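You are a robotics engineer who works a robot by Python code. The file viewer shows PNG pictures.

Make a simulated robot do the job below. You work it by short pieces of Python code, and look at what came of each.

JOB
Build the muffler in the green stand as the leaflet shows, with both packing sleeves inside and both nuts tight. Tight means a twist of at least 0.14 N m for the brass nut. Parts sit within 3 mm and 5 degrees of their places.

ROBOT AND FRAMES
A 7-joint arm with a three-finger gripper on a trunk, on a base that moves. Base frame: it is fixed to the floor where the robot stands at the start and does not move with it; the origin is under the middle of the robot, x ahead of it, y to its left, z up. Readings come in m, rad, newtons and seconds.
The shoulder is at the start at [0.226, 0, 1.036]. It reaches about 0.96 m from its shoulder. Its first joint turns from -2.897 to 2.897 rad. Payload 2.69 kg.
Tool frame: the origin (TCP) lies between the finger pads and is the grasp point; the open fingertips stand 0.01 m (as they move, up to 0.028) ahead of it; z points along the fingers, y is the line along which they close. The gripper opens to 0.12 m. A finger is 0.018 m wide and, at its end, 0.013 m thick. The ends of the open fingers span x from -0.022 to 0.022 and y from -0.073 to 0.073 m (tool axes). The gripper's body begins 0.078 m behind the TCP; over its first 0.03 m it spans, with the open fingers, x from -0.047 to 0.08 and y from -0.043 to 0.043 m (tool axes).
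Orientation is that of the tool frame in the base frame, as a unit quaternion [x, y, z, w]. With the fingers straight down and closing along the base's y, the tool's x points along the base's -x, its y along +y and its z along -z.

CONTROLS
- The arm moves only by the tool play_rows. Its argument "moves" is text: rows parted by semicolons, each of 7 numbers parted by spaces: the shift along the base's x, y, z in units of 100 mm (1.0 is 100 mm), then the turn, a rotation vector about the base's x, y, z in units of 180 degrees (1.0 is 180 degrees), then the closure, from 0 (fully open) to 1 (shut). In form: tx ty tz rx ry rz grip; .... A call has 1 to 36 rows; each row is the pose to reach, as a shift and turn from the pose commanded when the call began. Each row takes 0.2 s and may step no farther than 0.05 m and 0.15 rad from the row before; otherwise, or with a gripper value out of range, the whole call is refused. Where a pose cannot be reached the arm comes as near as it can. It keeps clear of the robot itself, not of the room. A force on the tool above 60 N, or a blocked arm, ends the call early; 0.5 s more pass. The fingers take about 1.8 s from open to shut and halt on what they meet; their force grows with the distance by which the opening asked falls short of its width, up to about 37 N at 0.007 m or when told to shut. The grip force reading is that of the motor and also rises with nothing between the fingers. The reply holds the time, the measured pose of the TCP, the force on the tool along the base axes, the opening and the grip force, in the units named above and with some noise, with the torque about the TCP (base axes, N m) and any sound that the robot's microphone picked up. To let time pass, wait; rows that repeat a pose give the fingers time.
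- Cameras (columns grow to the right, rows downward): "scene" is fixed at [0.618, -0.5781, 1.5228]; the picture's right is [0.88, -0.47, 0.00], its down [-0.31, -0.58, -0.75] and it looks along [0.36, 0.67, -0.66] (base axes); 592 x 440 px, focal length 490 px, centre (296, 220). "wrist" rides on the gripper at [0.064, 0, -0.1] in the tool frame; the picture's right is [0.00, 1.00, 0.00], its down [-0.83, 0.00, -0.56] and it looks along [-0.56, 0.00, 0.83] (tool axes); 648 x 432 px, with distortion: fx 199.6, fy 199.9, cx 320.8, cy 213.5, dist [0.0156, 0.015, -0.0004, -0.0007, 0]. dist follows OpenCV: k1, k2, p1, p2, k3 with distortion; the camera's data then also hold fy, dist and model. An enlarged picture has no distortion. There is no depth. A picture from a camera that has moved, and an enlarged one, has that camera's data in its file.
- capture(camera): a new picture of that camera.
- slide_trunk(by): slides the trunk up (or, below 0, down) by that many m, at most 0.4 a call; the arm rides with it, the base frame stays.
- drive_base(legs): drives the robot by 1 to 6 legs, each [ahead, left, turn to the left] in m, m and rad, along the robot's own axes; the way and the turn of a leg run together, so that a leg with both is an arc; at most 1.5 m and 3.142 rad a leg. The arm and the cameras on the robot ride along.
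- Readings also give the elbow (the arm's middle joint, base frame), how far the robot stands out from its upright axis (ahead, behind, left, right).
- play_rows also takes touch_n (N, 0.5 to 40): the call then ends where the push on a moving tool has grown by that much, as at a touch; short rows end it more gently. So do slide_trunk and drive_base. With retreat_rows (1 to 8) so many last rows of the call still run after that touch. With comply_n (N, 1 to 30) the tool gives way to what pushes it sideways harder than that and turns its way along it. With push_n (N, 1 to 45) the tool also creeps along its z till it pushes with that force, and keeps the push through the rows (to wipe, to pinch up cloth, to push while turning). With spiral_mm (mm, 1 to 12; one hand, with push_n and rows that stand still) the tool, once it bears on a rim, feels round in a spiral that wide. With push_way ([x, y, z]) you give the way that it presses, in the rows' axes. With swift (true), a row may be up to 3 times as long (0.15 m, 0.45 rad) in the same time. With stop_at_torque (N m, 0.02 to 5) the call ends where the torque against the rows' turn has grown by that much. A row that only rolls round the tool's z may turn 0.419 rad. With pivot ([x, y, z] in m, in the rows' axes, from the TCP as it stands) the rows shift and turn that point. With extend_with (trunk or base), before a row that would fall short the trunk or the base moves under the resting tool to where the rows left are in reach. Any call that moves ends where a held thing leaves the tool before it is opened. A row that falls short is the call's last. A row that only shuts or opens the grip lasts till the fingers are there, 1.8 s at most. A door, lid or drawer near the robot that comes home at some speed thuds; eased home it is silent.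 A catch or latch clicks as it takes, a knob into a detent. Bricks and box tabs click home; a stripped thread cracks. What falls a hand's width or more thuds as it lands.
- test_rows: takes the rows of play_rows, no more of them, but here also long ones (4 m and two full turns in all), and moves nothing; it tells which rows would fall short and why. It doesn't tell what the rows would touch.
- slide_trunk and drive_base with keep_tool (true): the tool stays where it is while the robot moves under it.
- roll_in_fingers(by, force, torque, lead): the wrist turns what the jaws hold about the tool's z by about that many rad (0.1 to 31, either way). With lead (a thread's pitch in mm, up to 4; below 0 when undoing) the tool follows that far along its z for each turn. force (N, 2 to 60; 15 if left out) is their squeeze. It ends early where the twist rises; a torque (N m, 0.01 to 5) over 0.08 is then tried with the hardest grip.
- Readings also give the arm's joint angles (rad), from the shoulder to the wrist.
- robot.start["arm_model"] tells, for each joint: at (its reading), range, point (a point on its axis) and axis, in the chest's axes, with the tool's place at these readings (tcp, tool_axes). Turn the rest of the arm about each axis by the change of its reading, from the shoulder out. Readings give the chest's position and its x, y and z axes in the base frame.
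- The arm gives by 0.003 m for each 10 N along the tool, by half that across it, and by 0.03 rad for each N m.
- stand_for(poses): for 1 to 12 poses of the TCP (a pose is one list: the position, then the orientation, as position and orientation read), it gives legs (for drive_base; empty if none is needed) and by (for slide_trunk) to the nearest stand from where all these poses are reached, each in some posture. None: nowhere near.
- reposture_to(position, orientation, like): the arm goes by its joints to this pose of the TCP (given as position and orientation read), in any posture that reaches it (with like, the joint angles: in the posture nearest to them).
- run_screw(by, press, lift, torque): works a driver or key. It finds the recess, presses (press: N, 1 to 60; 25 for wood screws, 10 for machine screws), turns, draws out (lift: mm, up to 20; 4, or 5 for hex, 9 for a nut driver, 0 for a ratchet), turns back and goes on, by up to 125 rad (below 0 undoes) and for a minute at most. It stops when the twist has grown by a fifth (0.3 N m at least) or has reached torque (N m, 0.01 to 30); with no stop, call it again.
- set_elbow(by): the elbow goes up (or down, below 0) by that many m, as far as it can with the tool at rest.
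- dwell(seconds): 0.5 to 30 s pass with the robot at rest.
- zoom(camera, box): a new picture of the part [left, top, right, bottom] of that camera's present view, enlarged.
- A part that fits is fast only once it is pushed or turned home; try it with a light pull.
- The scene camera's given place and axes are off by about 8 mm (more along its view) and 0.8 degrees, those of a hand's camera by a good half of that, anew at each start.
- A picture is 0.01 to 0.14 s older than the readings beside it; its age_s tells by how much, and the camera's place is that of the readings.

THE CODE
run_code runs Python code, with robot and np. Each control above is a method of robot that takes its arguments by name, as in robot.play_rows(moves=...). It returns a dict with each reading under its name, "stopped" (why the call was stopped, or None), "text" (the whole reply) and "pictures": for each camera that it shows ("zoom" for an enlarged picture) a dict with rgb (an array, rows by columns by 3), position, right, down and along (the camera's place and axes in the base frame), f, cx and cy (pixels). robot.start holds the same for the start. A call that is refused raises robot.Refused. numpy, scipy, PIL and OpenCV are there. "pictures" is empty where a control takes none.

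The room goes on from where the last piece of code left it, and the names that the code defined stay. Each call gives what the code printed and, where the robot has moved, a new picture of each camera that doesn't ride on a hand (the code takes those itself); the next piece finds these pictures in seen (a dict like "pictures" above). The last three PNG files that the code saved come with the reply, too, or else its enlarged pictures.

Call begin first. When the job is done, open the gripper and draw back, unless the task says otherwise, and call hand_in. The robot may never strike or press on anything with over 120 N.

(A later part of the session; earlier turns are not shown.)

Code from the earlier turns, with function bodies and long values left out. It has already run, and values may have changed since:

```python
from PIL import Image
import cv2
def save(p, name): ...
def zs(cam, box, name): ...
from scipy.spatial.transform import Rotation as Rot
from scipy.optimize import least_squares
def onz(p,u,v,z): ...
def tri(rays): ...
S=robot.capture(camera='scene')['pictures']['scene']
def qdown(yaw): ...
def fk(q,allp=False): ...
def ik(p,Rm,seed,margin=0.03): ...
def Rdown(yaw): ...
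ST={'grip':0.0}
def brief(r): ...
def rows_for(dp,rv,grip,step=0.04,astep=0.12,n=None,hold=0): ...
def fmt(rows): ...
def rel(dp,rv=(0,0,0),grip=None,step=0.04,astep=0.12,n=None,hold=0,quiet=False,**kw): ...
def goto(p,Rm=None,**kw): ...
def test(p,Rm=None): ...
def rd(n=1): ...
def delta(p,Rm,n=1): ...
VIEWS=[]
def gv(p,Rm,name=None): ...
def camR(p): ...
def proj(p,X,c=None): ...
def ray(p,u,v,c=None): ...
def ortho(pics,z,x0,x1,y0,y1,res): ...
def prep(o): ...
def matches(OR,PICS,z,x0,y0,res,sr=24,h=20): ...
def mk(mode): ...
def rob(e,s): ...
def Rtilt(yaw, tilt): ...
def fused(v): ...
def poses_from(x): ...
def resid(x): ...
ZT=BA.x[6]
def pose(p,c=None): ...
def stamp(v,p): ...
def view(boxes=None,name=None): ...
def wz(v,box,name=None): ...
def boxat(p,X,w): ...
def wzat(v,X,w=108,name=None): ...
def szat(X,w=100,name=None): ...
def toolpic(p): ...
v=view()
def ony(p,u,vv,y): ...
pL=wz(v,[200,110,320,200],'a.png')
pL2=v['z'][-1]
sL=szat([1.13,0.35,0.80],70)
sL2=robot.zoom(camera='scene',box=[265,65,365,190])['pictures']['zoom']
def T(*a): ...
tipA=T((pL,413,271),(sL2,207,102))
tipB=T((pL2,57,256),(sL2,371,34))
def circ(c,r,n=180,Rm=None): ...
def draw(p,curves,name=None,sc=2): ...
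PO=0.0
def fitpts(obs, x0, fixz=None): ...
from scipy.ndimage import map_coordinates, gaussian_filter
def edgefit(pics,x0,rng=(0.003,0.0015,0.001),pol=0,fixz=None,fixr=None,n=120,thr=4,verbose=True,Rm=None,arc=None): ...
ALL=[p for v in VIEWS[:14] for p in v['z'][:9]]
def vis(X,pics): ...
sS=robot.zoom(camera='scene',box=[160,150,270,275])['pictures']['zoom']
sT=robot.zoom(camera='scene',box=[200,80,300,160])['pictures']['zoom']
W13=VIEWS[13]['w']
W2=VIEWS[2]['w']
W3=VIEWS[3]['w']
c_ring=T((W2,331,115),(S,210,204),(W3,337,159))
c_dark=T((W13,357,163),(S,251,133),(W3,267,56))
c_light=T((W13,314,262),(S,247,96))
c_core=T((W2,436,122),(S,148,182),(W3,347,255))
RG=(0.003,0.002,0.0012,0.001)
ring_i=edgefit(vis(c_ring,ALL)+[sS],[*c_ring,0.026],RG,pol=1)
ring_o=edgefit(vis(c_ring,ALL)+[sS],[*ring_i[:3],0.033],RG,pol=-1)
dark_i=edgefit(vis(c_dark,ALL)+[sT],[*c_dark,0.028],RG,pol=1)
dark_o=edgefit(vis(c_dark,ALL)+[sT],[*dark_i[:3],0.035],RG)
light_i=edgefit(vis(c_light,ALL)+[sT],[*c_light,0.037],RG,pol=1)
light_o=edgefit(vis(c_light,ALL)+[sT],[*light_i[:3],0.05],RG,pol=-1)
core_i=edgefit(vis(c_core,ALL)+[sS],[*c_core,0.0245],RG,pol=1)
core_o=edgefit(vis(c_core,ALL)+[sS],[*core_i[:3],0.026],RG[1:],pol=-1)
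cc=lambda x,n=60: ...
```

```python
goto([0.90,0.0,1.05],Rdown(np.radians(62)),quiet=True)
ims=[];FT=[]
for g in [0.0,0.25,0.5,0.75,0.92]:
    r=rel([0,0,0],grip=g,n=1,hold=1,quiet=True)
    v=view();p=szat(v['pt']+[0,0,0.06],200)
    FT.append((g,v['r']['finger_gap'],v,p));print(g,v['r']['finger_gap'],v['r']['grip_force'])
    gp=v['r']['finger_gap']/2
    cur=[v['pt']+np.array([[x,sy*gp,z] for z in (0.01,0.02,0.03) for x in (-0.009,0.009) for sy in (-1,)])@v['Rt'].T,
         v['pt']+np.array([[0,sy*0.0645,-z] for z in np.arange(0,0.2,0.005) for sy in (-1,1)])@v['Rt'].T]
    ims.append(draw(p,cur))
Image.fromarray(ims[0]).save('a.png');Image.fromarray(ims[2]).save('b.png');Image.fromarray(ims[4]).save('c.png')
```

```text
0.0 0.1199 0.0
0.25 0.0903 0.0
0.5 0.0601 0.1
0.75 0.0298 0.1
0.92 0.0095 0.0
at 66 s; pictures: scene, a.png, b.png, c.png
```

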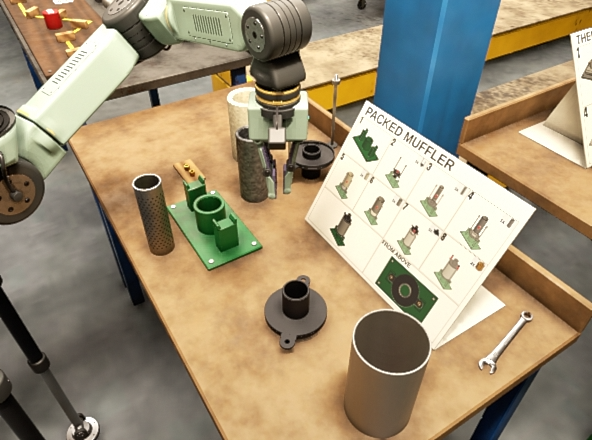

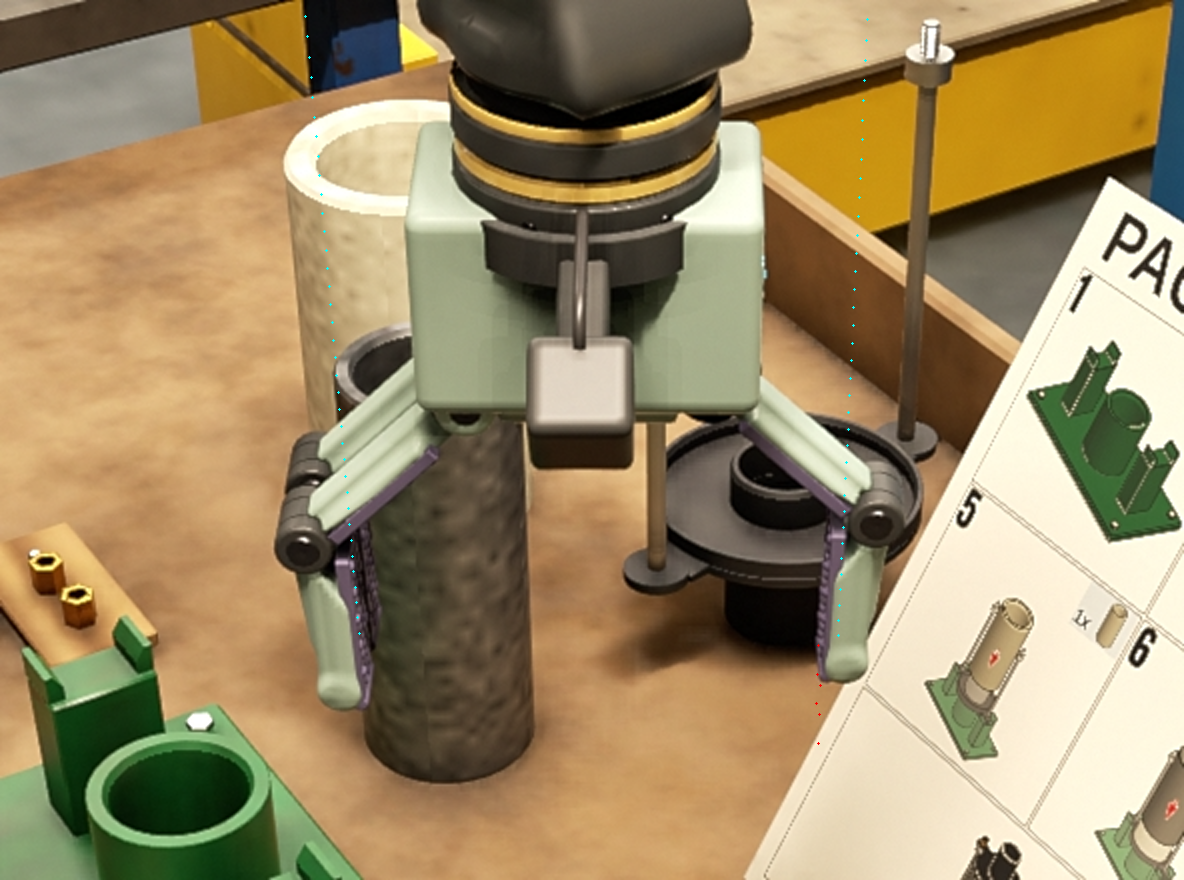

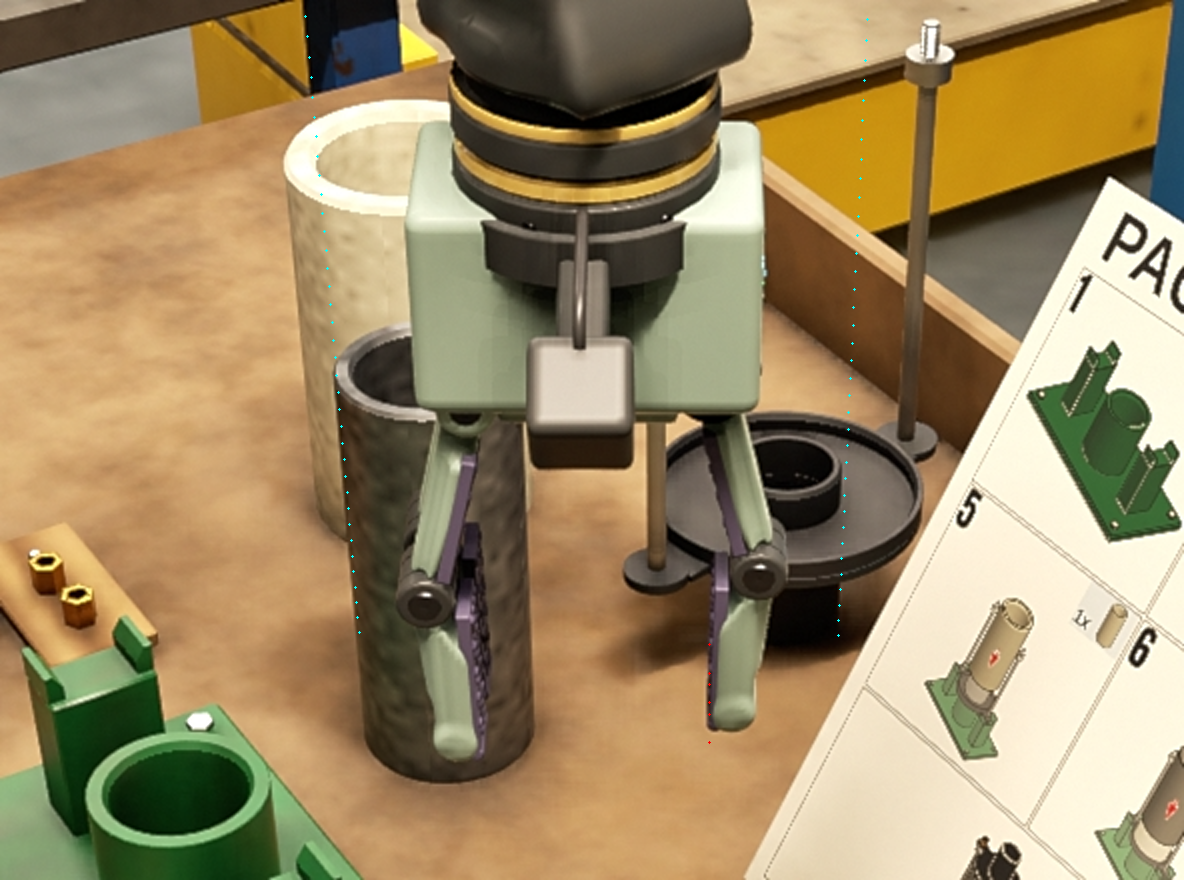

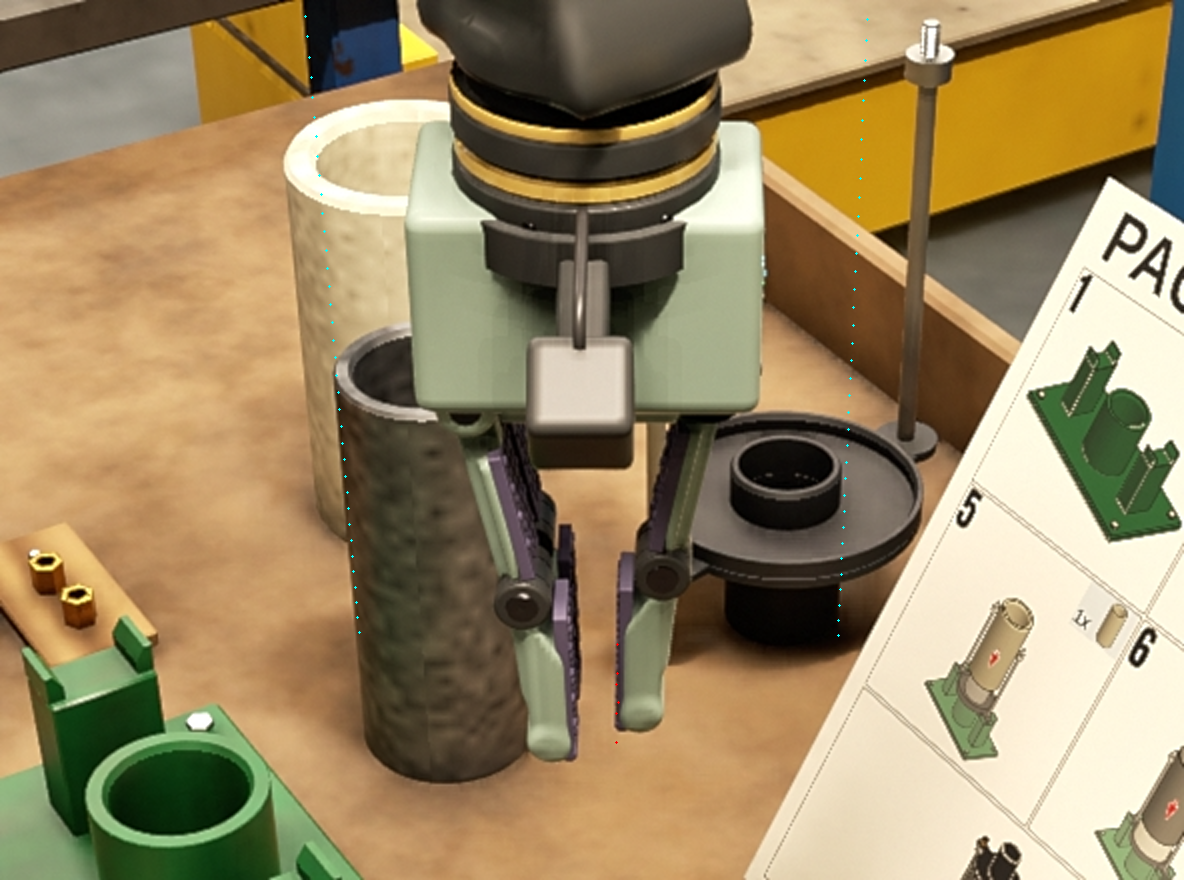

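```python
def tipz(gap): 
    u=(gap-0.035)/2;return 0.028-(0.0592-np.sqrt(0.0592**2-u*u))
def G(gap): return float(np.clip(1-gap/0.12,0,1))
a=onz(S,306,220,ZT);b=onz(S,435,349,ZT);print(a,b)
nrm=(a-b)/np.linalg.norm(a-b)
for uv,base in (((367,100),a),((535,209),b)):
    o,d=ray(S,*uv);print(o+d*((base-o)@nrm)/(d@nrm))
LC=(tipA+tipB)/2;LCyaw=np.arctan2(*(tipB-tipA)[[1,0]]);print(LC,np.degrees(LCyaw))
# stand direction from the bolts
VS=VIEWS[5];pS=VS['z'][1]
b1=onz(sS,283,392,0.772);b2=onz(sS,149,199,0.772);b3=onz(sS,434,329,0.772);b4=onz(sS,288,149,0.772)
print(b1,b2,b3,b4,(b1+b2+b3+b4)/4,np.degrees(np.arctan2(*(b2-b1)[[1,0]])),np.degrees(np.arctan2(*(b4-b3)[[1,0]])))
def testpath(pts):
    pc,Rc,_=rd(1);rows=[]
    for p,Rm in pts:
        rows.append(list((np.array(p)-pc)*10)+list(Rot.from_matrix(Rm@Rc.T).as_rotvec()/np.pi)+[ST['grip']])
    print(robot.test_rows(moves=fmt(rows))['text'])
Rl=Rdown(LCyaw+np.pi/2)
testpath([([1.0,0.3,1.07],Rl),([LC[0],LC[1],1.05],Rl),([LC[0],LC[1],0.95],Rl),([LC[0],LC[1],0.85],Rl),([LC[0],LC[1],1.05],Rl),([0.95,0.27,1.05],Rdown(np.radians(150))),([0.848,0.252,1.05],Rdown(np.radians(184))),([0.848,0.252,0.87],Rdown(np.radians(184)))])
```

```text
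[1.052  0.1787 0.7609] [ 1.0876 -0.2379  0.7609]
[1.1997 0.1914 1.0265]
[ 1.2349 -0.2253  1.0221]
[1.1515 0.3329 1.0129] 14.769367092029647
[0.8062 0.1437 0.772 ] [0.7899 0.3559 0.772 ] [0.9081 0.1516 0.772 ] [0.8923 0.3644 0.772 ] [0.8491 0.2539 0.772 ] 94.38963483325541 94.23970460087637
every row is in reach
at 67 s; pictures: scene
```

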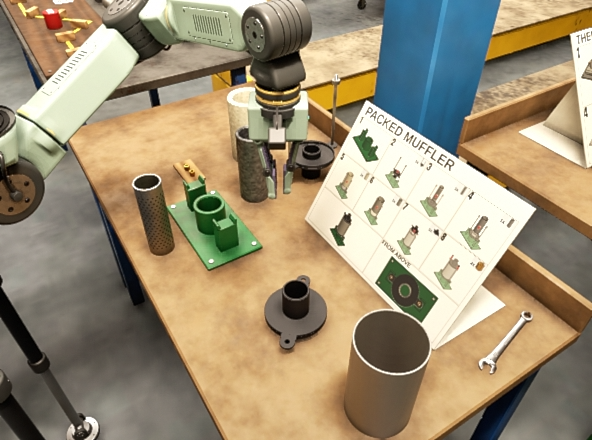

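```python
rel([0,0,0],grip=G(0.062),n=1,quiet=True)
goto([1.0,0.3,1.075],Rl,quiet=True)
r=goto([LC[0],LC[1],1.06],Rl)
v=view(name='a.png');print(v['q'],v['r']['elbow'],v['pt'])
p=wzat(v,[LC[0],LC[1],0.83],160)
draw(p,[circ([LC[0],LC[1],0.8356],0.0236,60),circ([LC[0],LC[1],0.828],0.058,60)],'b.png');
```

```text
t 72.5 stop: None pos [1.1508 0.3348 1.0603] q [ 0.792 -0.611 -0.001  0.004] F [0.7, 0.6, -0.7] M [0.02, -0.01, 0.0] gap 0.0617 gf 0.0
    ["joints allow a turn about the tool's z of: [1.745, -4.189]"]
[-0.442, 1.946, 1.552, 0.468, 1.412, 1.915, 1.244] [0.814, 0.3226, 1.1696] [1.1513 0.3346 1.0607]
at 73 s; pictures: scene, a.png, b.png
```

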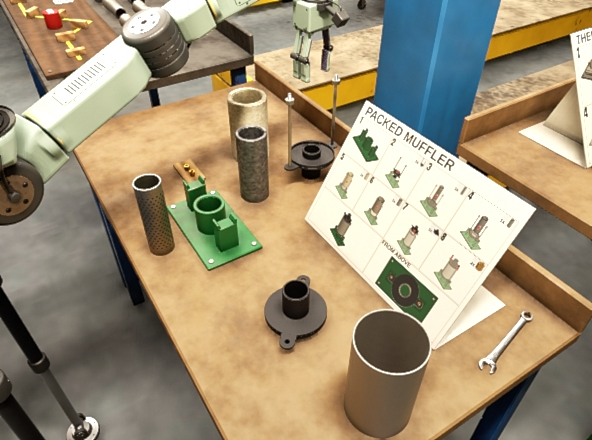

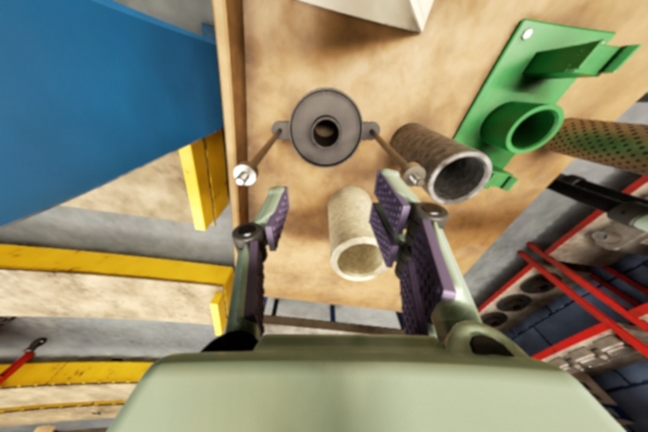

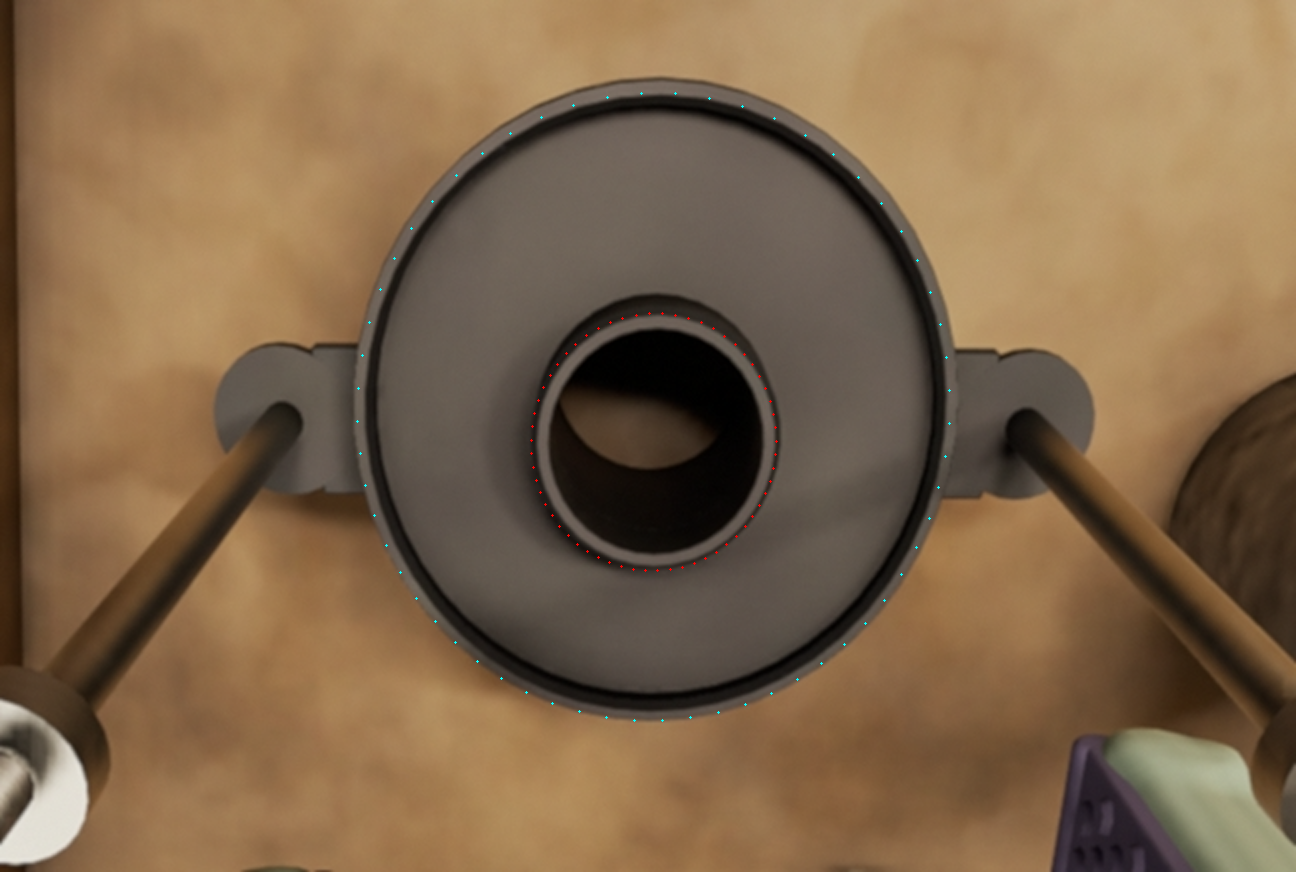

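```python
r=goto([LC[0],LC[1],0.97],Rl,touch_n=4)
r=goto([LC[0],LC[1],0.88],Rl,touch_n=4)
v=view(name='a.png');print(v['q'],v['r']['elbow'],v['pt'])
p=wzat(v,[LC[0],LC[1],0.83],260)
x=edgefit([p],[LC[0],LC[1],0.837,0.021],(0.002,0.001),pol=1,fixz=0.837)
draw(p,[cc(x),circ([LC[0],LC[1],0.828],0.058,60)],'b.png');
szat([LC[0],LC[1],0.93],180,'c.png');
```

```text
t 77.5 stop: None pos [1.152  0.3323 0.9692] q [ 0.792 -0.61  -0.001  0.   ] F [-0.6, -0.8, -0.5] M [0.01, 0.0, 0.03] gap 0.0617 gf 0.1
    ["joints allow a turn about the tool's z of: [1.92, -4.014]"]
t 82.0 stop: None pos [1.153  0.332  0.8803] q [ 0.793 -0.609 -0.001  0.   ] F [0.0, -0.6, 0.4] M [-0.02, 0.01, 0.0] gap 0.0617 gf 0.1
    ["joints allow a turn about the tool's z of: [1.92, -4.014]"]
[-0.665, 1.712, 1.587, 0.946, 1.447, 1.642, 1.016] [0.8011, 0.4035, 1.0869] [1.1523 0.3321 0.8809]
[1.1519 0.3318 0.837  0.0207] n 120 med 0.05
at 83 s; pictures: scene, a.png, b.png, c.png
```

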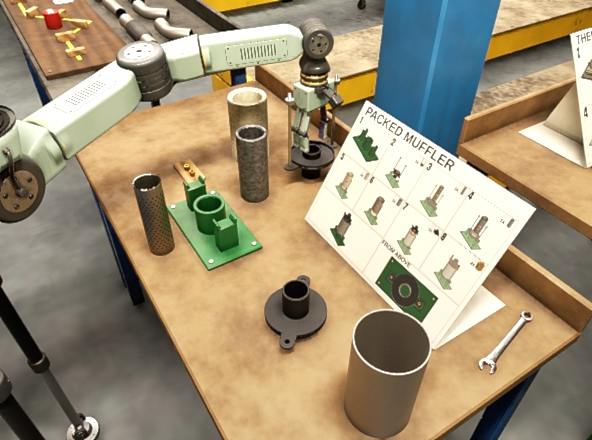

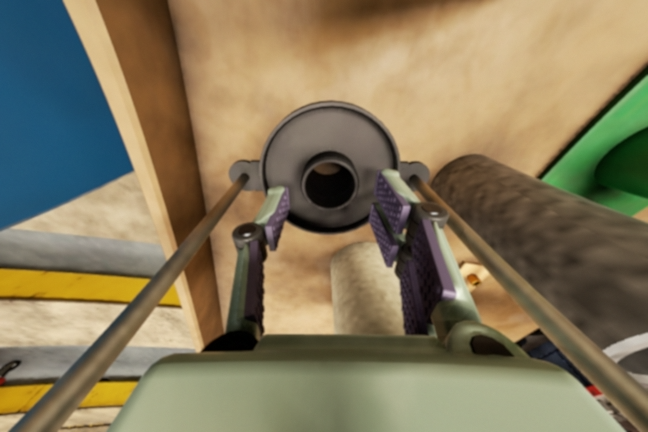

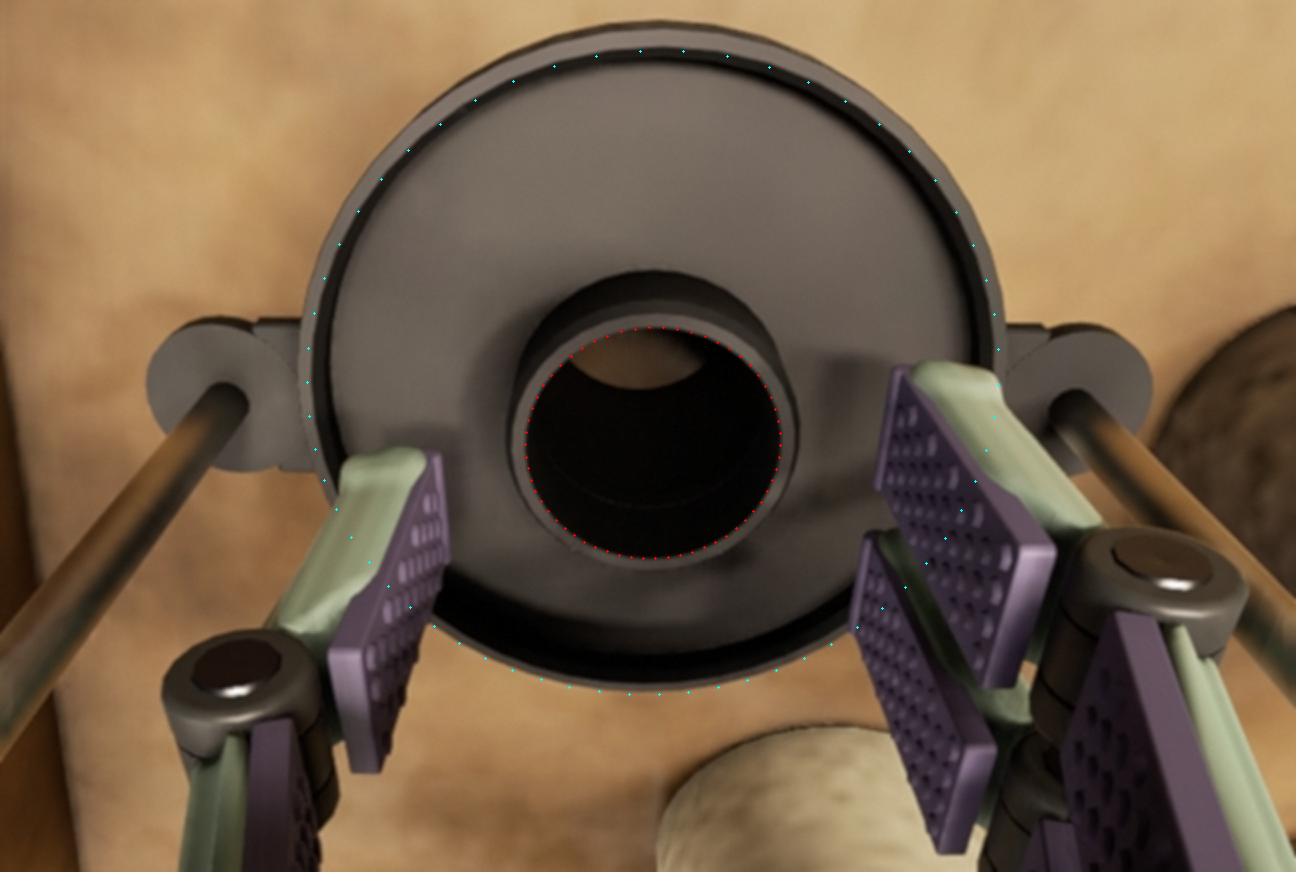

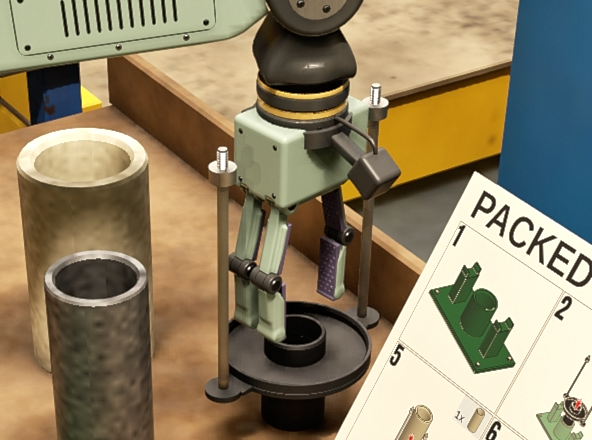

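```python
r=rel([-0.0004,0,-0.030],n=4,touch_n=3)
r=rel([0,0,0],grip=G(0.049),n=1)
r=rel([0,0,0],grip=1.0,n=1,hold=2)
v=view();print(v['pt'],v['r']['mean force'])
p=wzat(v,[LC[0],LC[1],0.83],300,'a.png')
szat([LC[0],LC[1],0.83],90,'b.png');
```

```text
t 84.1 stop: None pos [1.1515 0.3341 0.8493] q [ 0.793 -0.609 -0.001  0.001] F [-0.4, -0.3, -0.6] M [0.01, -0.01, 0.0] gap 0.0617 gf 0.0
    ["joints allow a turn about the tool's z of: [1.92, -4.014]"]
t 84.7 stop: None pos [1.1516 0.3341 0.8495] q [ 0.793 -0.609 -0.001  0.001] F [0.5, -0.5, -0.8] M [0.0, 0.02, 0.02] gap 0.0485 gf 0.0
    ['mean force: [-0.26, -0.07, 0.0]', "joints allow a turn about the tool's z of: [1.92, -4.014]"]
t 85.9 stop: None pos [1.1518 0.3342 0.8495] q [ 0.792 -0.611  0.     0.   ] F [0.2, 0.7, 0.2] M [-0.06, 0.1, -0.02] gap 0.0471 gf 35.3
    ['mean force: [0.36, 0.23, 0.41]', "joints allow a turn about the tool's z of: [1.92, -4.014]"]
[1.1512 0.3335 0.8493] [-0.22, 0.19, 0.21]
at 86 s; pictures: scene, a.png, b.png
```

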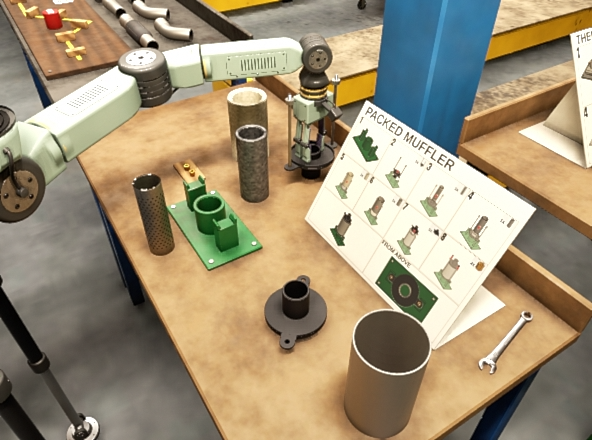

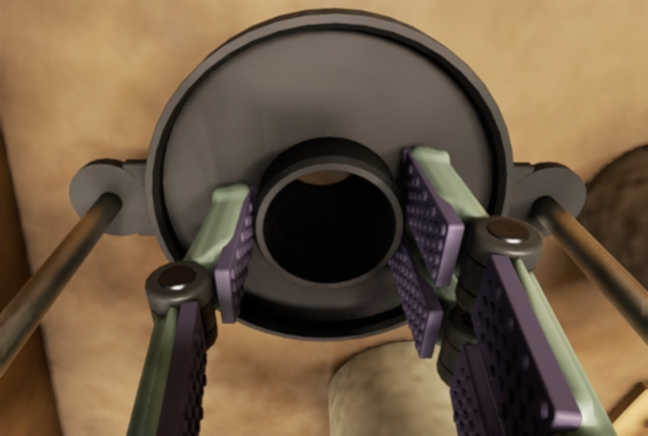

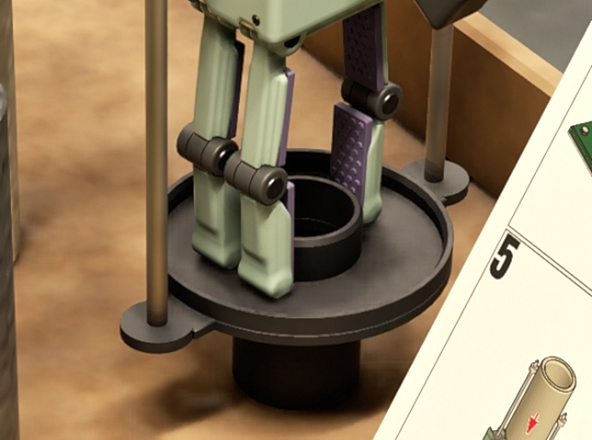

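```python
vG=v;pG=v['z'][-1]
r=rel([0,0,0.02],n=4)
r=rel([-0.01,0,0.19],step=0.015)
v=view();print(v['pt'],v['r']['mean force'],v['q'])
p=wz(v,boxat(vG['w'],[LC[0],LC[1],0.83],300),'a.png')
def intool(p,x0,**kw):
    q=toolpic(p);q.pop('g',None);return edgefit([q],x0,**kw)
for q in (pG,p): intool(q,[0,0,0.0125,0.0207],rng=(0.002,0.001),pol=1,fixr=0.0207)
```

```text
t 88.1 stop: None pos [1.152  0.3341 0.8696] q [ 0.792 -0.611 -0.001  0.   ] F [0.3, 0.5, -8.3] M [0.01, -0.03, -0.02] gap 0.0471 gf 35.6
    ["joints allow a turn about the tool's z of: [1.92, -4.014]"]
t 91.1 stop: None pos [1.1394 0.3339 1.0625] q [ 0.792 -0.611  0.     0.   ] F [0.1, 0.2, -7.9] M [0.02, -0.03, 0.0] gap 0.0471 gf 35.4
    ["joints allow a turn about the tool's z of: [1.745, -4.189]"]
[1.1397 0.3338 1.061 ] [-0.17, -0.07, -7.89] [-0.534, 1.953, 1.52, 0.634, 1.375, 1.906, 1.159]
[0.0006 0.0008 0.0117 0.0207] n 120 med 0.06
[0.0005 0.0008 0.0118 0.0207] n 107 med 0.05
at 92 s; pictures: scene, a.png
```

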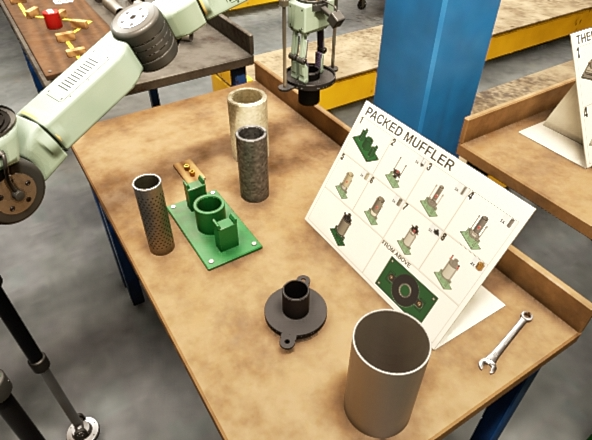

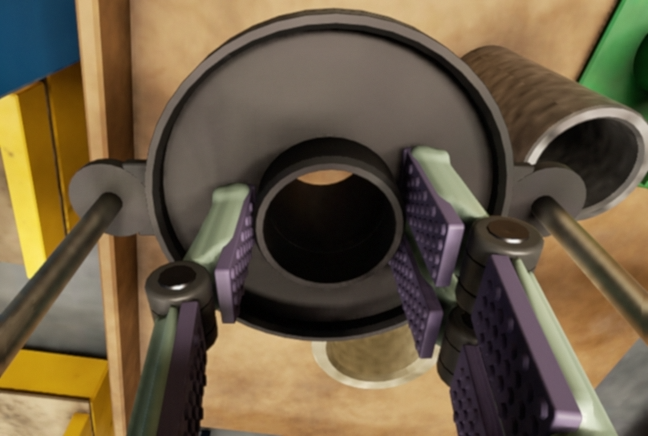

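```python
SC=np.array([0.8483,0.2524]);SYAW=np.radians(94.3)
R184=Rdown(SYAW+np.pi/2)
r=goto([1.02,0.29,1.055],Rdown(np.radians(135)),step=0.015,astep=0.06);print(r['joint angles'])
r=goto([SC[0]+0.01,SC[1],1.055],R184,step=0.015,astep=0.06);print(r['joint angles'])
r=goto([SC[0],SC[1],0.945],R184,step=0.015,astep=0.06);print(r['joint angles'])
v=view(name='a.png');print(v['pt'],Rot.from_matrix(v['Rt']@R184.T).as_rotvec())
p=szat([*SC,0.86],120)
def capmodel(pt,Rt):
    c=np.array([0.0005,0.0008,0]);f=lambda P:pt+P@Rt.T
    return [f(circ(c+[0,0,0.0882],0.024,50)),f(circ(c+[0,0,0.022],0.058,80)),f(circ(c+[0,0.074,0.03],0.014,30)),f(circ(c+[0,-0.074,0.03],0.014,30))]
draw(p,capmodel(v['pt'],v['Rt'])+[cc(ring_i)],'b.png');
```

```text
t 94.4 stop: None pos [1.02   0.291  1.0551] q [ 0.924 -0.382 -0.002 -0.001] F [0.1, 0.6, -7.1] M [0.0, -0.03, 0.01] gap 0.0471 gf 35.8
    ["joints allow a turn about the tool's z of: [2.793, -3.142]"]
[-0.948, 2.0, 1.372, 1.433, 1.162, 1.812, 0.195]
t 98.2 stop: None pos [0.858  0.2507 1.055 ] q [0.999 0.035 0.002 0.001] F [-0.3, -0.6, -8.8] M [0.0, 0.01, 0.0] gap 0.0471 gf 35.7
    ["joints allow a turn about the tool's z of: [4.014, -0.175]"]
[-1.278, 2.009, 1.101, 2.014, 0.967, 1.758, -0.983]
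t 100.7 stop: None pos [0.849  0.2549 0.9451] q [0.999 0.038 0.002 0.   ] F [-0.4, 0.0, -8.6] M [0.01, 0.03, -0.03] gap 0.0471 gf 35.7
    ["joints allow a turn about the tool's z of: [4.189, -0.698]"]
[-1.312, 1.895, 1.29, 2.218, 1.147, 1.588, -1.044]
[0.848  0.2544 0.9452] [-0.0017 -0.001   0.003 ]
at 101 s; pictures: scene, a.png, b.png
```

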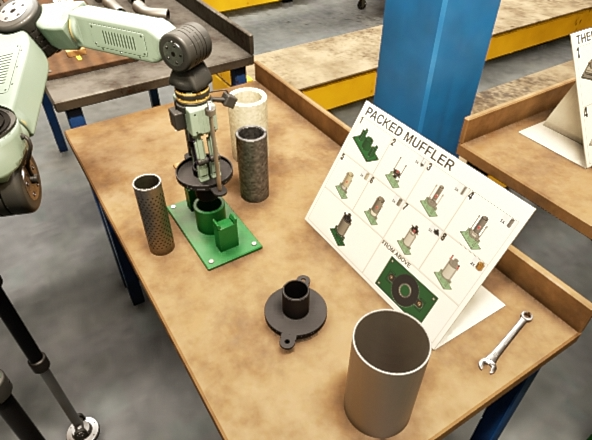

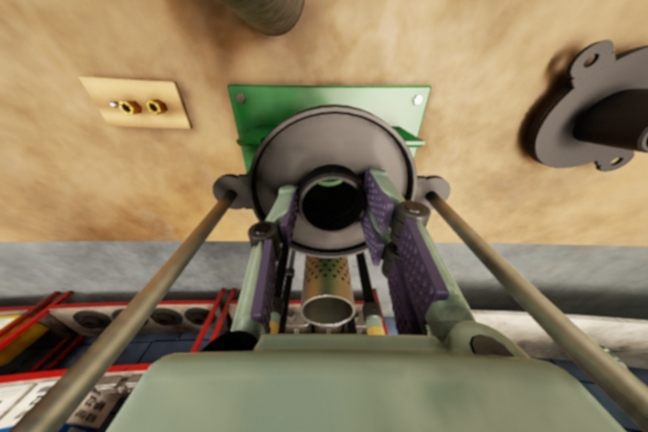

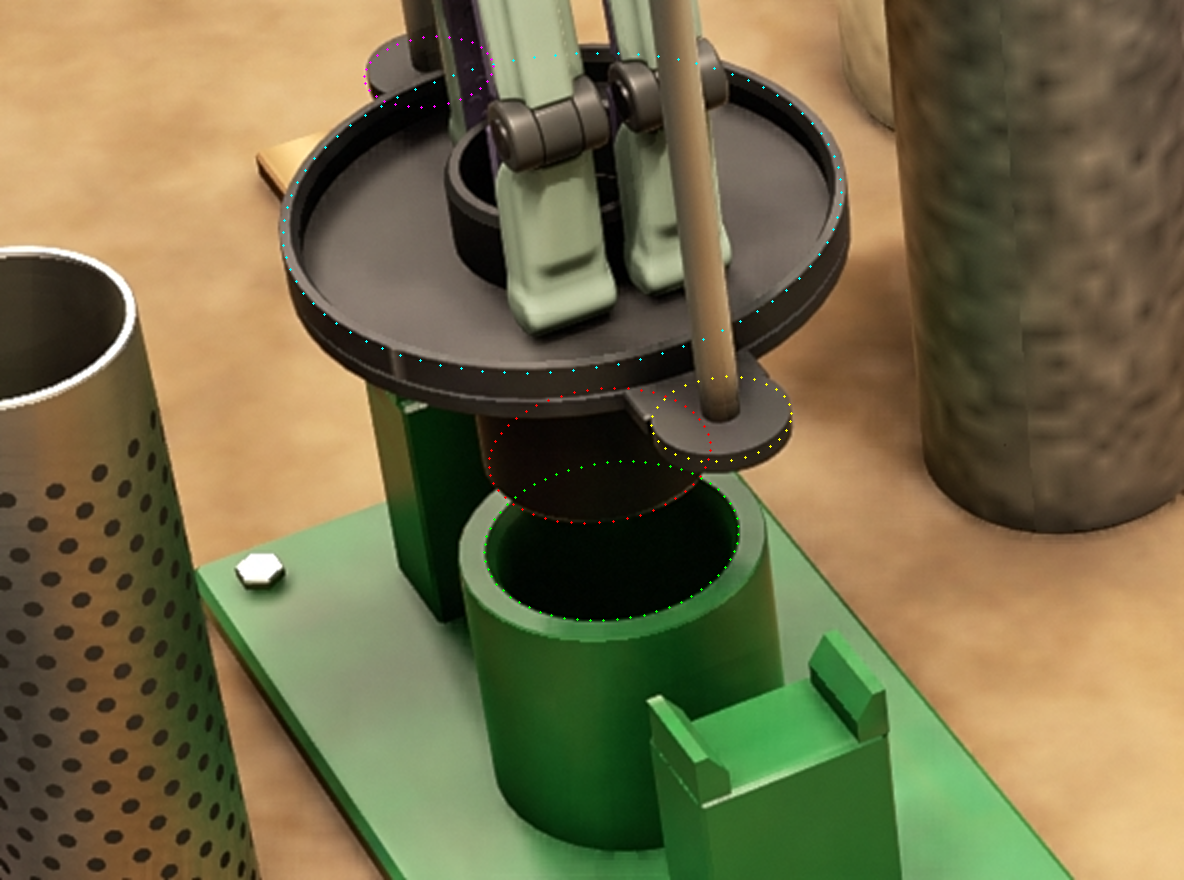

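```python
r=rel([0.0004,-0.0012,-0.018],[0.0017,0.001,-0.003],n=3)
r=rel([0,0,-0.045],step=0.005,touch_n=5)
r=robot.dwell(seconds=0.5);brief(r)
v=view();print(v['pt'])
p=szat([*SC,0.85],120)
draw(p,capmodel(v['pt'],v['Rt'])+[cc(ring_i)],'b.png');
```

```text
t 102.2 stop: None pos [0.8496 0.2533 0.9271] q [0.999 0.039 0.001 0.001] F [-1.0, -0.4, -7.0] M [0.01, -0.03, 0.0] gap 0.0471 gf 35.5
    ["joints allow a turn about the tool's z of: [4.189, -0.873]"]
t 104.3 stop: stopped in row 8: the force on the tool changed by as much as was asked; the commanded pose now lies on the row's line, as far along as the tool got pos [0.8491 0.254  0.8982] q [0.999 0.039 0.002 0.001] F [0.7, 0.0, -0.7] M [0.0, 0.03, 0.01] gap 0.0113 gf 1.8
    ["joints allow a turn about the tool's z of: [4.189, -1.222]", "stopped in row 8: the force on the tool changed by as much as was asked; the commanded pose now lies on the row's line, as far along as the tool got"]
t 104.9 stop: None pos [0.849  0.254  0.8982] q [0.999 0.039 0.002 0.001] F [-0.4, 0.0, -0.3] M [0.01, 0.01, 0.0] gap 0.0 gf 29.1
    ['mean force: [-0.13, -0.36, -0.15]']
[0.8483 0.2533 0.8983]
at 105 s; pictures: scene, b.png
```

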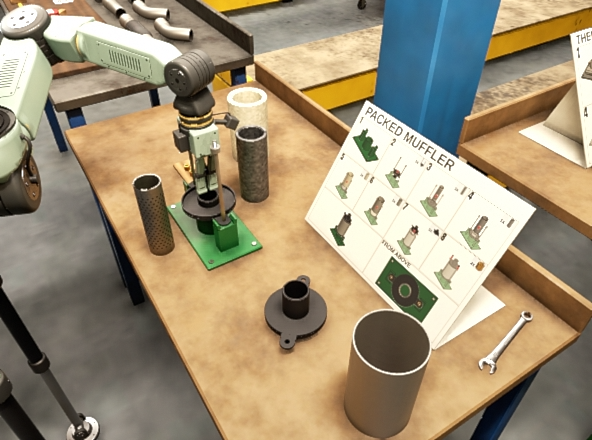

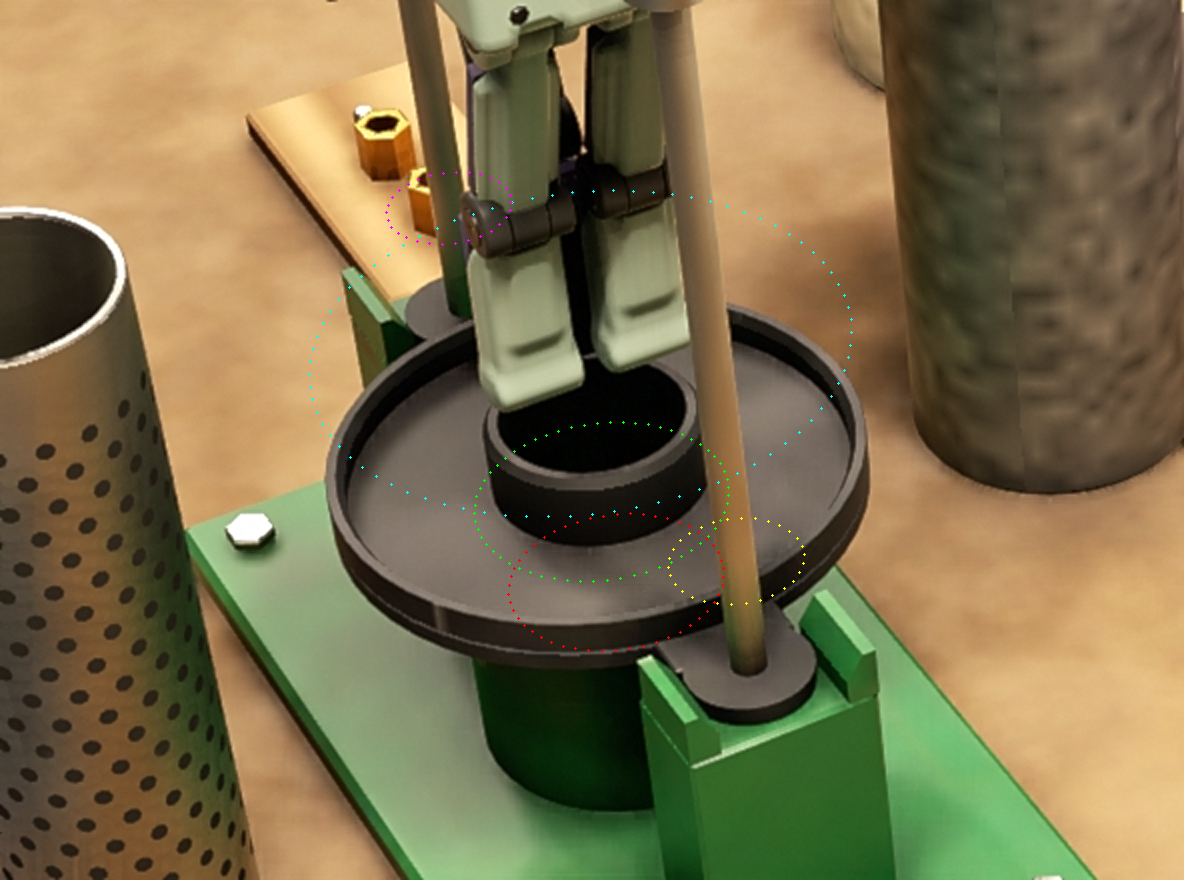

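```python
print(ST['r']['text'])
for q in (vG['w'],VIEWS[-3]['w'],VIEWS[-2]['w']): intool(q,[0,0,0.0125,0.0207],rng=(0.002,0.001),pol=1,fixr=0.0207,thr=2)
r=rel([0,0,0.10],grip=G(0.03),step=0.02)
v1=view();p1=wzat(v1,[*SC,0.85],200,'a.png')
r=rel([0,0,0.09],step=0.02)
v2=view();p2=wzat(v2,[*SC,0.9],216,'b.png')
sA=szat([*SC,0.85],110);sB=szat([*SC,1.02],110,'c.png')
sp=edgefit([p1,p2,sA],[*SC,0.857,0.0207],(0.002,0.001,0.001),pol=1)
```

```text
t: 104.3
position: [0.8491, 0.254, 0.8982]
orientation: [0.999, 0.039, 0.002, 0.001]
force: [0.7, 0.0, -0.7]
moment: [0.0, 0.03, 0.01]
finger_gap: 0.0113
grip_force: 1.8
joint angles: [-1.302, 1.852, 1.4, 2.267, 1.248, 1.517, -1.068]
elbow: [0.6193, 0.5358, 1.1414]
joints allow a turn about the tool's z of: [4.189, -1.222]
trunk travel left (down, up): [-0.612, 0.001]
robot x, y, heading: [0.2669, 0.2166, -0.01]
stands out: [0.667, 0.306, 0.395, 0.306]
chest position: [0.3953, 0.2157, 1.0356]
chest axes: [[1.0, -0.0098, -0.0001], [0.0098, 1.0, 0.0], [0.0001, 0.0, 1.0]]
stopped in row 8: the force on the tool changed by as much as was asked; the commanded pose now lies on the row's line, as far along as the tool got
[-0.0002  0.0007  0.0132  0.0207] n 120 med 0.11
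[-0.0002  0.0008  0.0133  0.0207] n 109 med 0.11
[-0.0002  0.0007  0.0133  0.0207] n 104 med 0.13
t 107.3 stop: None pos [0.8491 0.2525 0.9978] q [0.999 0.039 0.001 0.001] F [0.3, 0.6, 0.7] M [0.02, -0.01, -0.01] gap 0.0298 gf 0.0
    ["joints allow a turn about the tool's z of: [4.189, -0.349]"]
t 109.2 stop: None pos [0.8488 0.2543 1.0877] q [0.999 0.039 0.002 0.001] F [-0.9, -0.8, -0.1] M [0.01, 0.0, 0.01] gap 0.0298 gf 0.0
    ["joints allow a turn about the tool's z of: [4.014, 0.0]"]
[0.8488 0.2508 0.859  0.0204] n 316 med 0.21
at 110 s; pictures: scene, a.png, b.png, c.png
```

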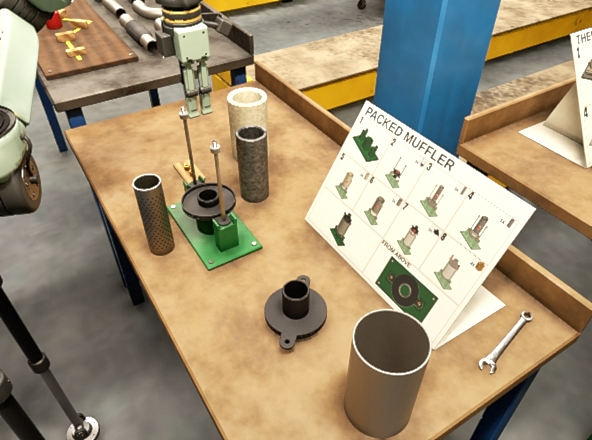

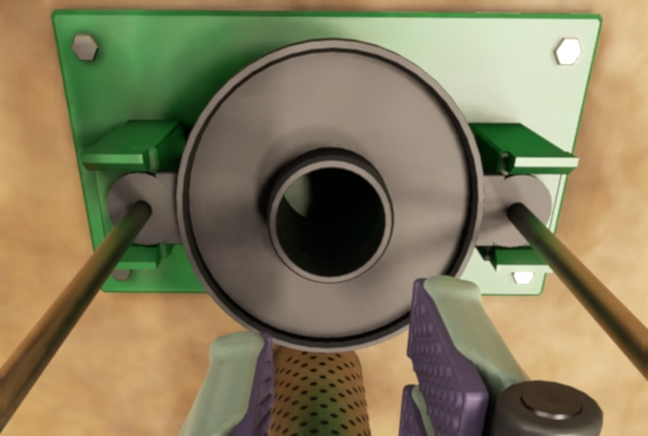

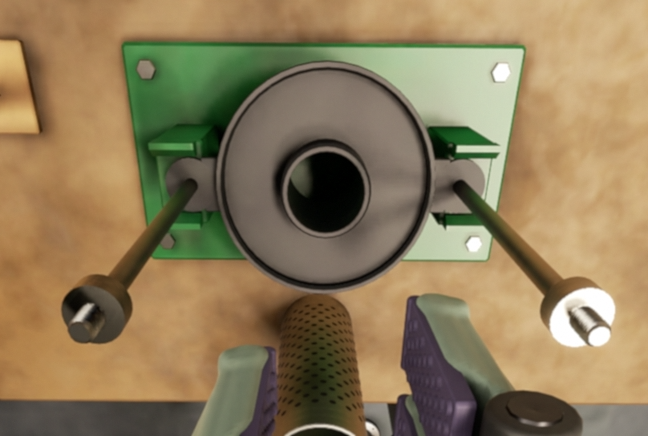

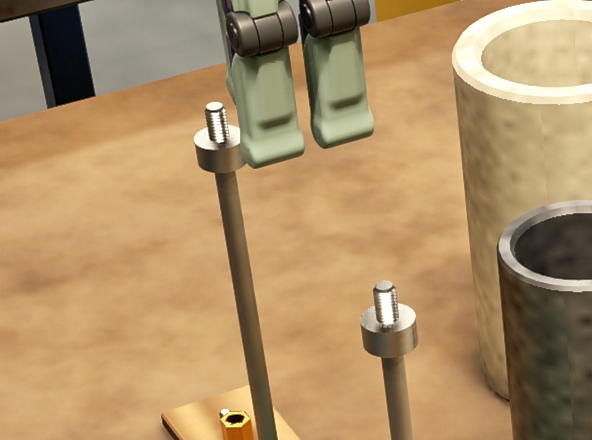

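```python
tipF=T((p2,78,330),(sB,215,106));tipN=T((p2,599,337),(sB,384,286))
colF=T((p2,92,316),(sB,219,138));colN=T((p2,583,318),(sB,388,319))
print((tipF+tipN)/2,np.degrees(np.arctan2(*(tipF-tipN)[[1,0]])),np.linalg.norm(tipF-tipN))
for q in (p1,p2,sA): edgefit([q],sp,(0.002,0.001),pol=1,fixz=0.857)
R94=Rdown(SYAW)
testpath([([0.78,0.245,1.09],R94),([0.729,0.2447,1.0],R94),([0.729,0.2447,0.92],R94),([0.729,0.2447,1.05],R94),([0.848,0.252,1.05],R94),([0.848,0.252,0.99],R94)])
testpath([([0.848,0.252,1.1],R94),([0.848,0.252,1.15],R94),([0.848,0.252,1.17],R94),([0.848,0.252,1.18],R94),([0.848,0.252,1.19],R94)])
```

```text
[0.8438 0.326  1.0327] [0.3 0.3]
[0.8545 0.1771 1.0335] [0. 0.]
[0.8429 0.3258 1.0199] [0.1 0.1]
[0.8546 0.1769 1.0204] [0.1 0.1]
[0.8491 0.2516 1.0331] 94.11752710301542 0.1492816424204472
[0.8483 0.2506 0.857  0.0206] n 120 med 0.07
[0.8493 0.2514 0.857  0.0204] n 120 med 0.08
[0.8492 0.2535 0.857  0.0205] n 120 med 0.08
would fall short: row 3 (row 3: joint 4 at its end (1 is at the shoulder); short by 0.011 m and 0.0 rad; another posture of the arm reaches the last pose; with extend_with the robot looks for a place from which the rows are in reach)
would fall short: row 5 (row 5: the arm would meet the robot's body; short by 0.009 m and 0.0 rad; another posture of the arm reaches the last pose; with extend_with the robot looks for a place from which the rows are in reach)
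at 111 s; pictures: scene
```

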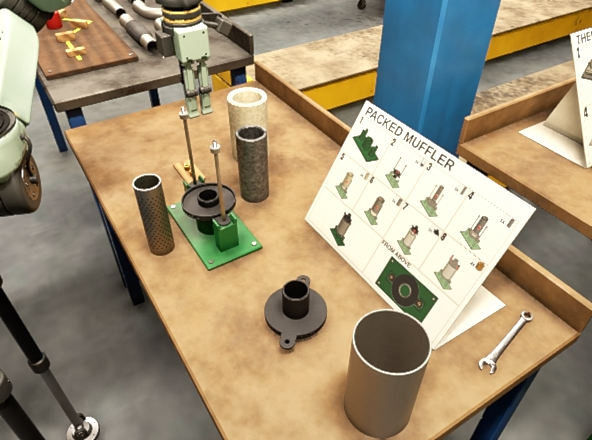

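```python
r=rel([0,0,0.0],grip=G(0.085),n=1,quiet=True)
r=robot.drive_base(legs=[[-0.035,0,0]]);brief(r);print(r['robot x, y, heading'])
testpath([([0.78,0.245,1.09],R94),([0.729,0.2447,1.0],R94),([0.729,0.2447,0.92],R94),([0.729,0.2447,1.05],R94),([0.848,0.252,1.05],R94),([0.848,0.252,0.99],R94)])
testpath([([0.848,0.252,1.1],R94),([0.848,0.252,1.15],R94),([0.848,0.252,1.17],R94),([0.848,0.252,1.18],R94),([0.848,0.252,1.19],R94)])
```

```text
t 113.0 stop: None pos [0.8141 0.2536 1.0876] q [0.999 0.039 0.002 0.001] F [-0.3, 0.7, -0.6] M [0.02, -0.03, 0.01] gap 0.085 gf 0.1
[0.2377, 0.2241, -0.011]
every row is in reach
every row is in reach
at 114 s; pictures: scene
```

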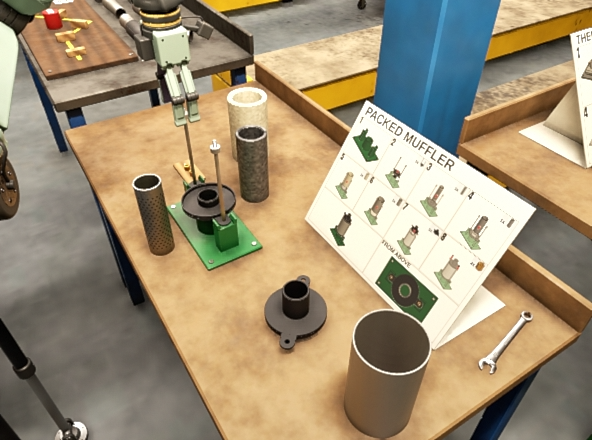

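```python
r=goto([0.78,0.245,1.09],R94,quiet=True)
v=view();pa=wzat(v,[*SC,0.857],160);pb=wzat(v,core_o[:3],160)
edgefit([pa],sp,(0.003,0.001),pol=1,fixz=0.857);edgefit([pb],core_i,(0.003,0.001),pol=1,fixz=0.939)
r=goto([0.729,0.2447,1.0],R94,step=0.02)
v=view(name='a.png');print(v['pt'],v['q']);pb=wzat(v,core_o[:3],200)
x=edgefit([pb],core_i,(0.003,0.001),pol=1,fixz=0.939);edgefit([pb],core_i,(0.003,0.001),pol=1,fixr=0.0251)
draw(pb,[cc(x)],'b.png');
```

```text
[0.8491 0.2512 0.857  0.0205] n 120 med 0.04
[0.7295 0.2438 0.939  0.0251] n 120 med 0.05
t 120.4 stop: None pos [0.7283 0.2462 1.0007] q [ 0.733 -0.68  -0.003 -0.001] F [0.6, 0.2, 0.0] M [-0.01, 0.0, 0.0] gap 0.085 gf 0.1
    ["joints allow a turn about the tool's z of: [2.793, -0.349]"]
[0.7276 0.2463 1.0005] [-1.41, 1.852, 0.99, 2.368, 0.953, 1.747, 0.387]
[0.7285 0.2452 0.939  0.0252] n 116 med 0.05
[0.7286 0.2449 0.9396 0.0251] n 116 med 0.05
at 121 s; pictures: scene, a.png, b.png
```

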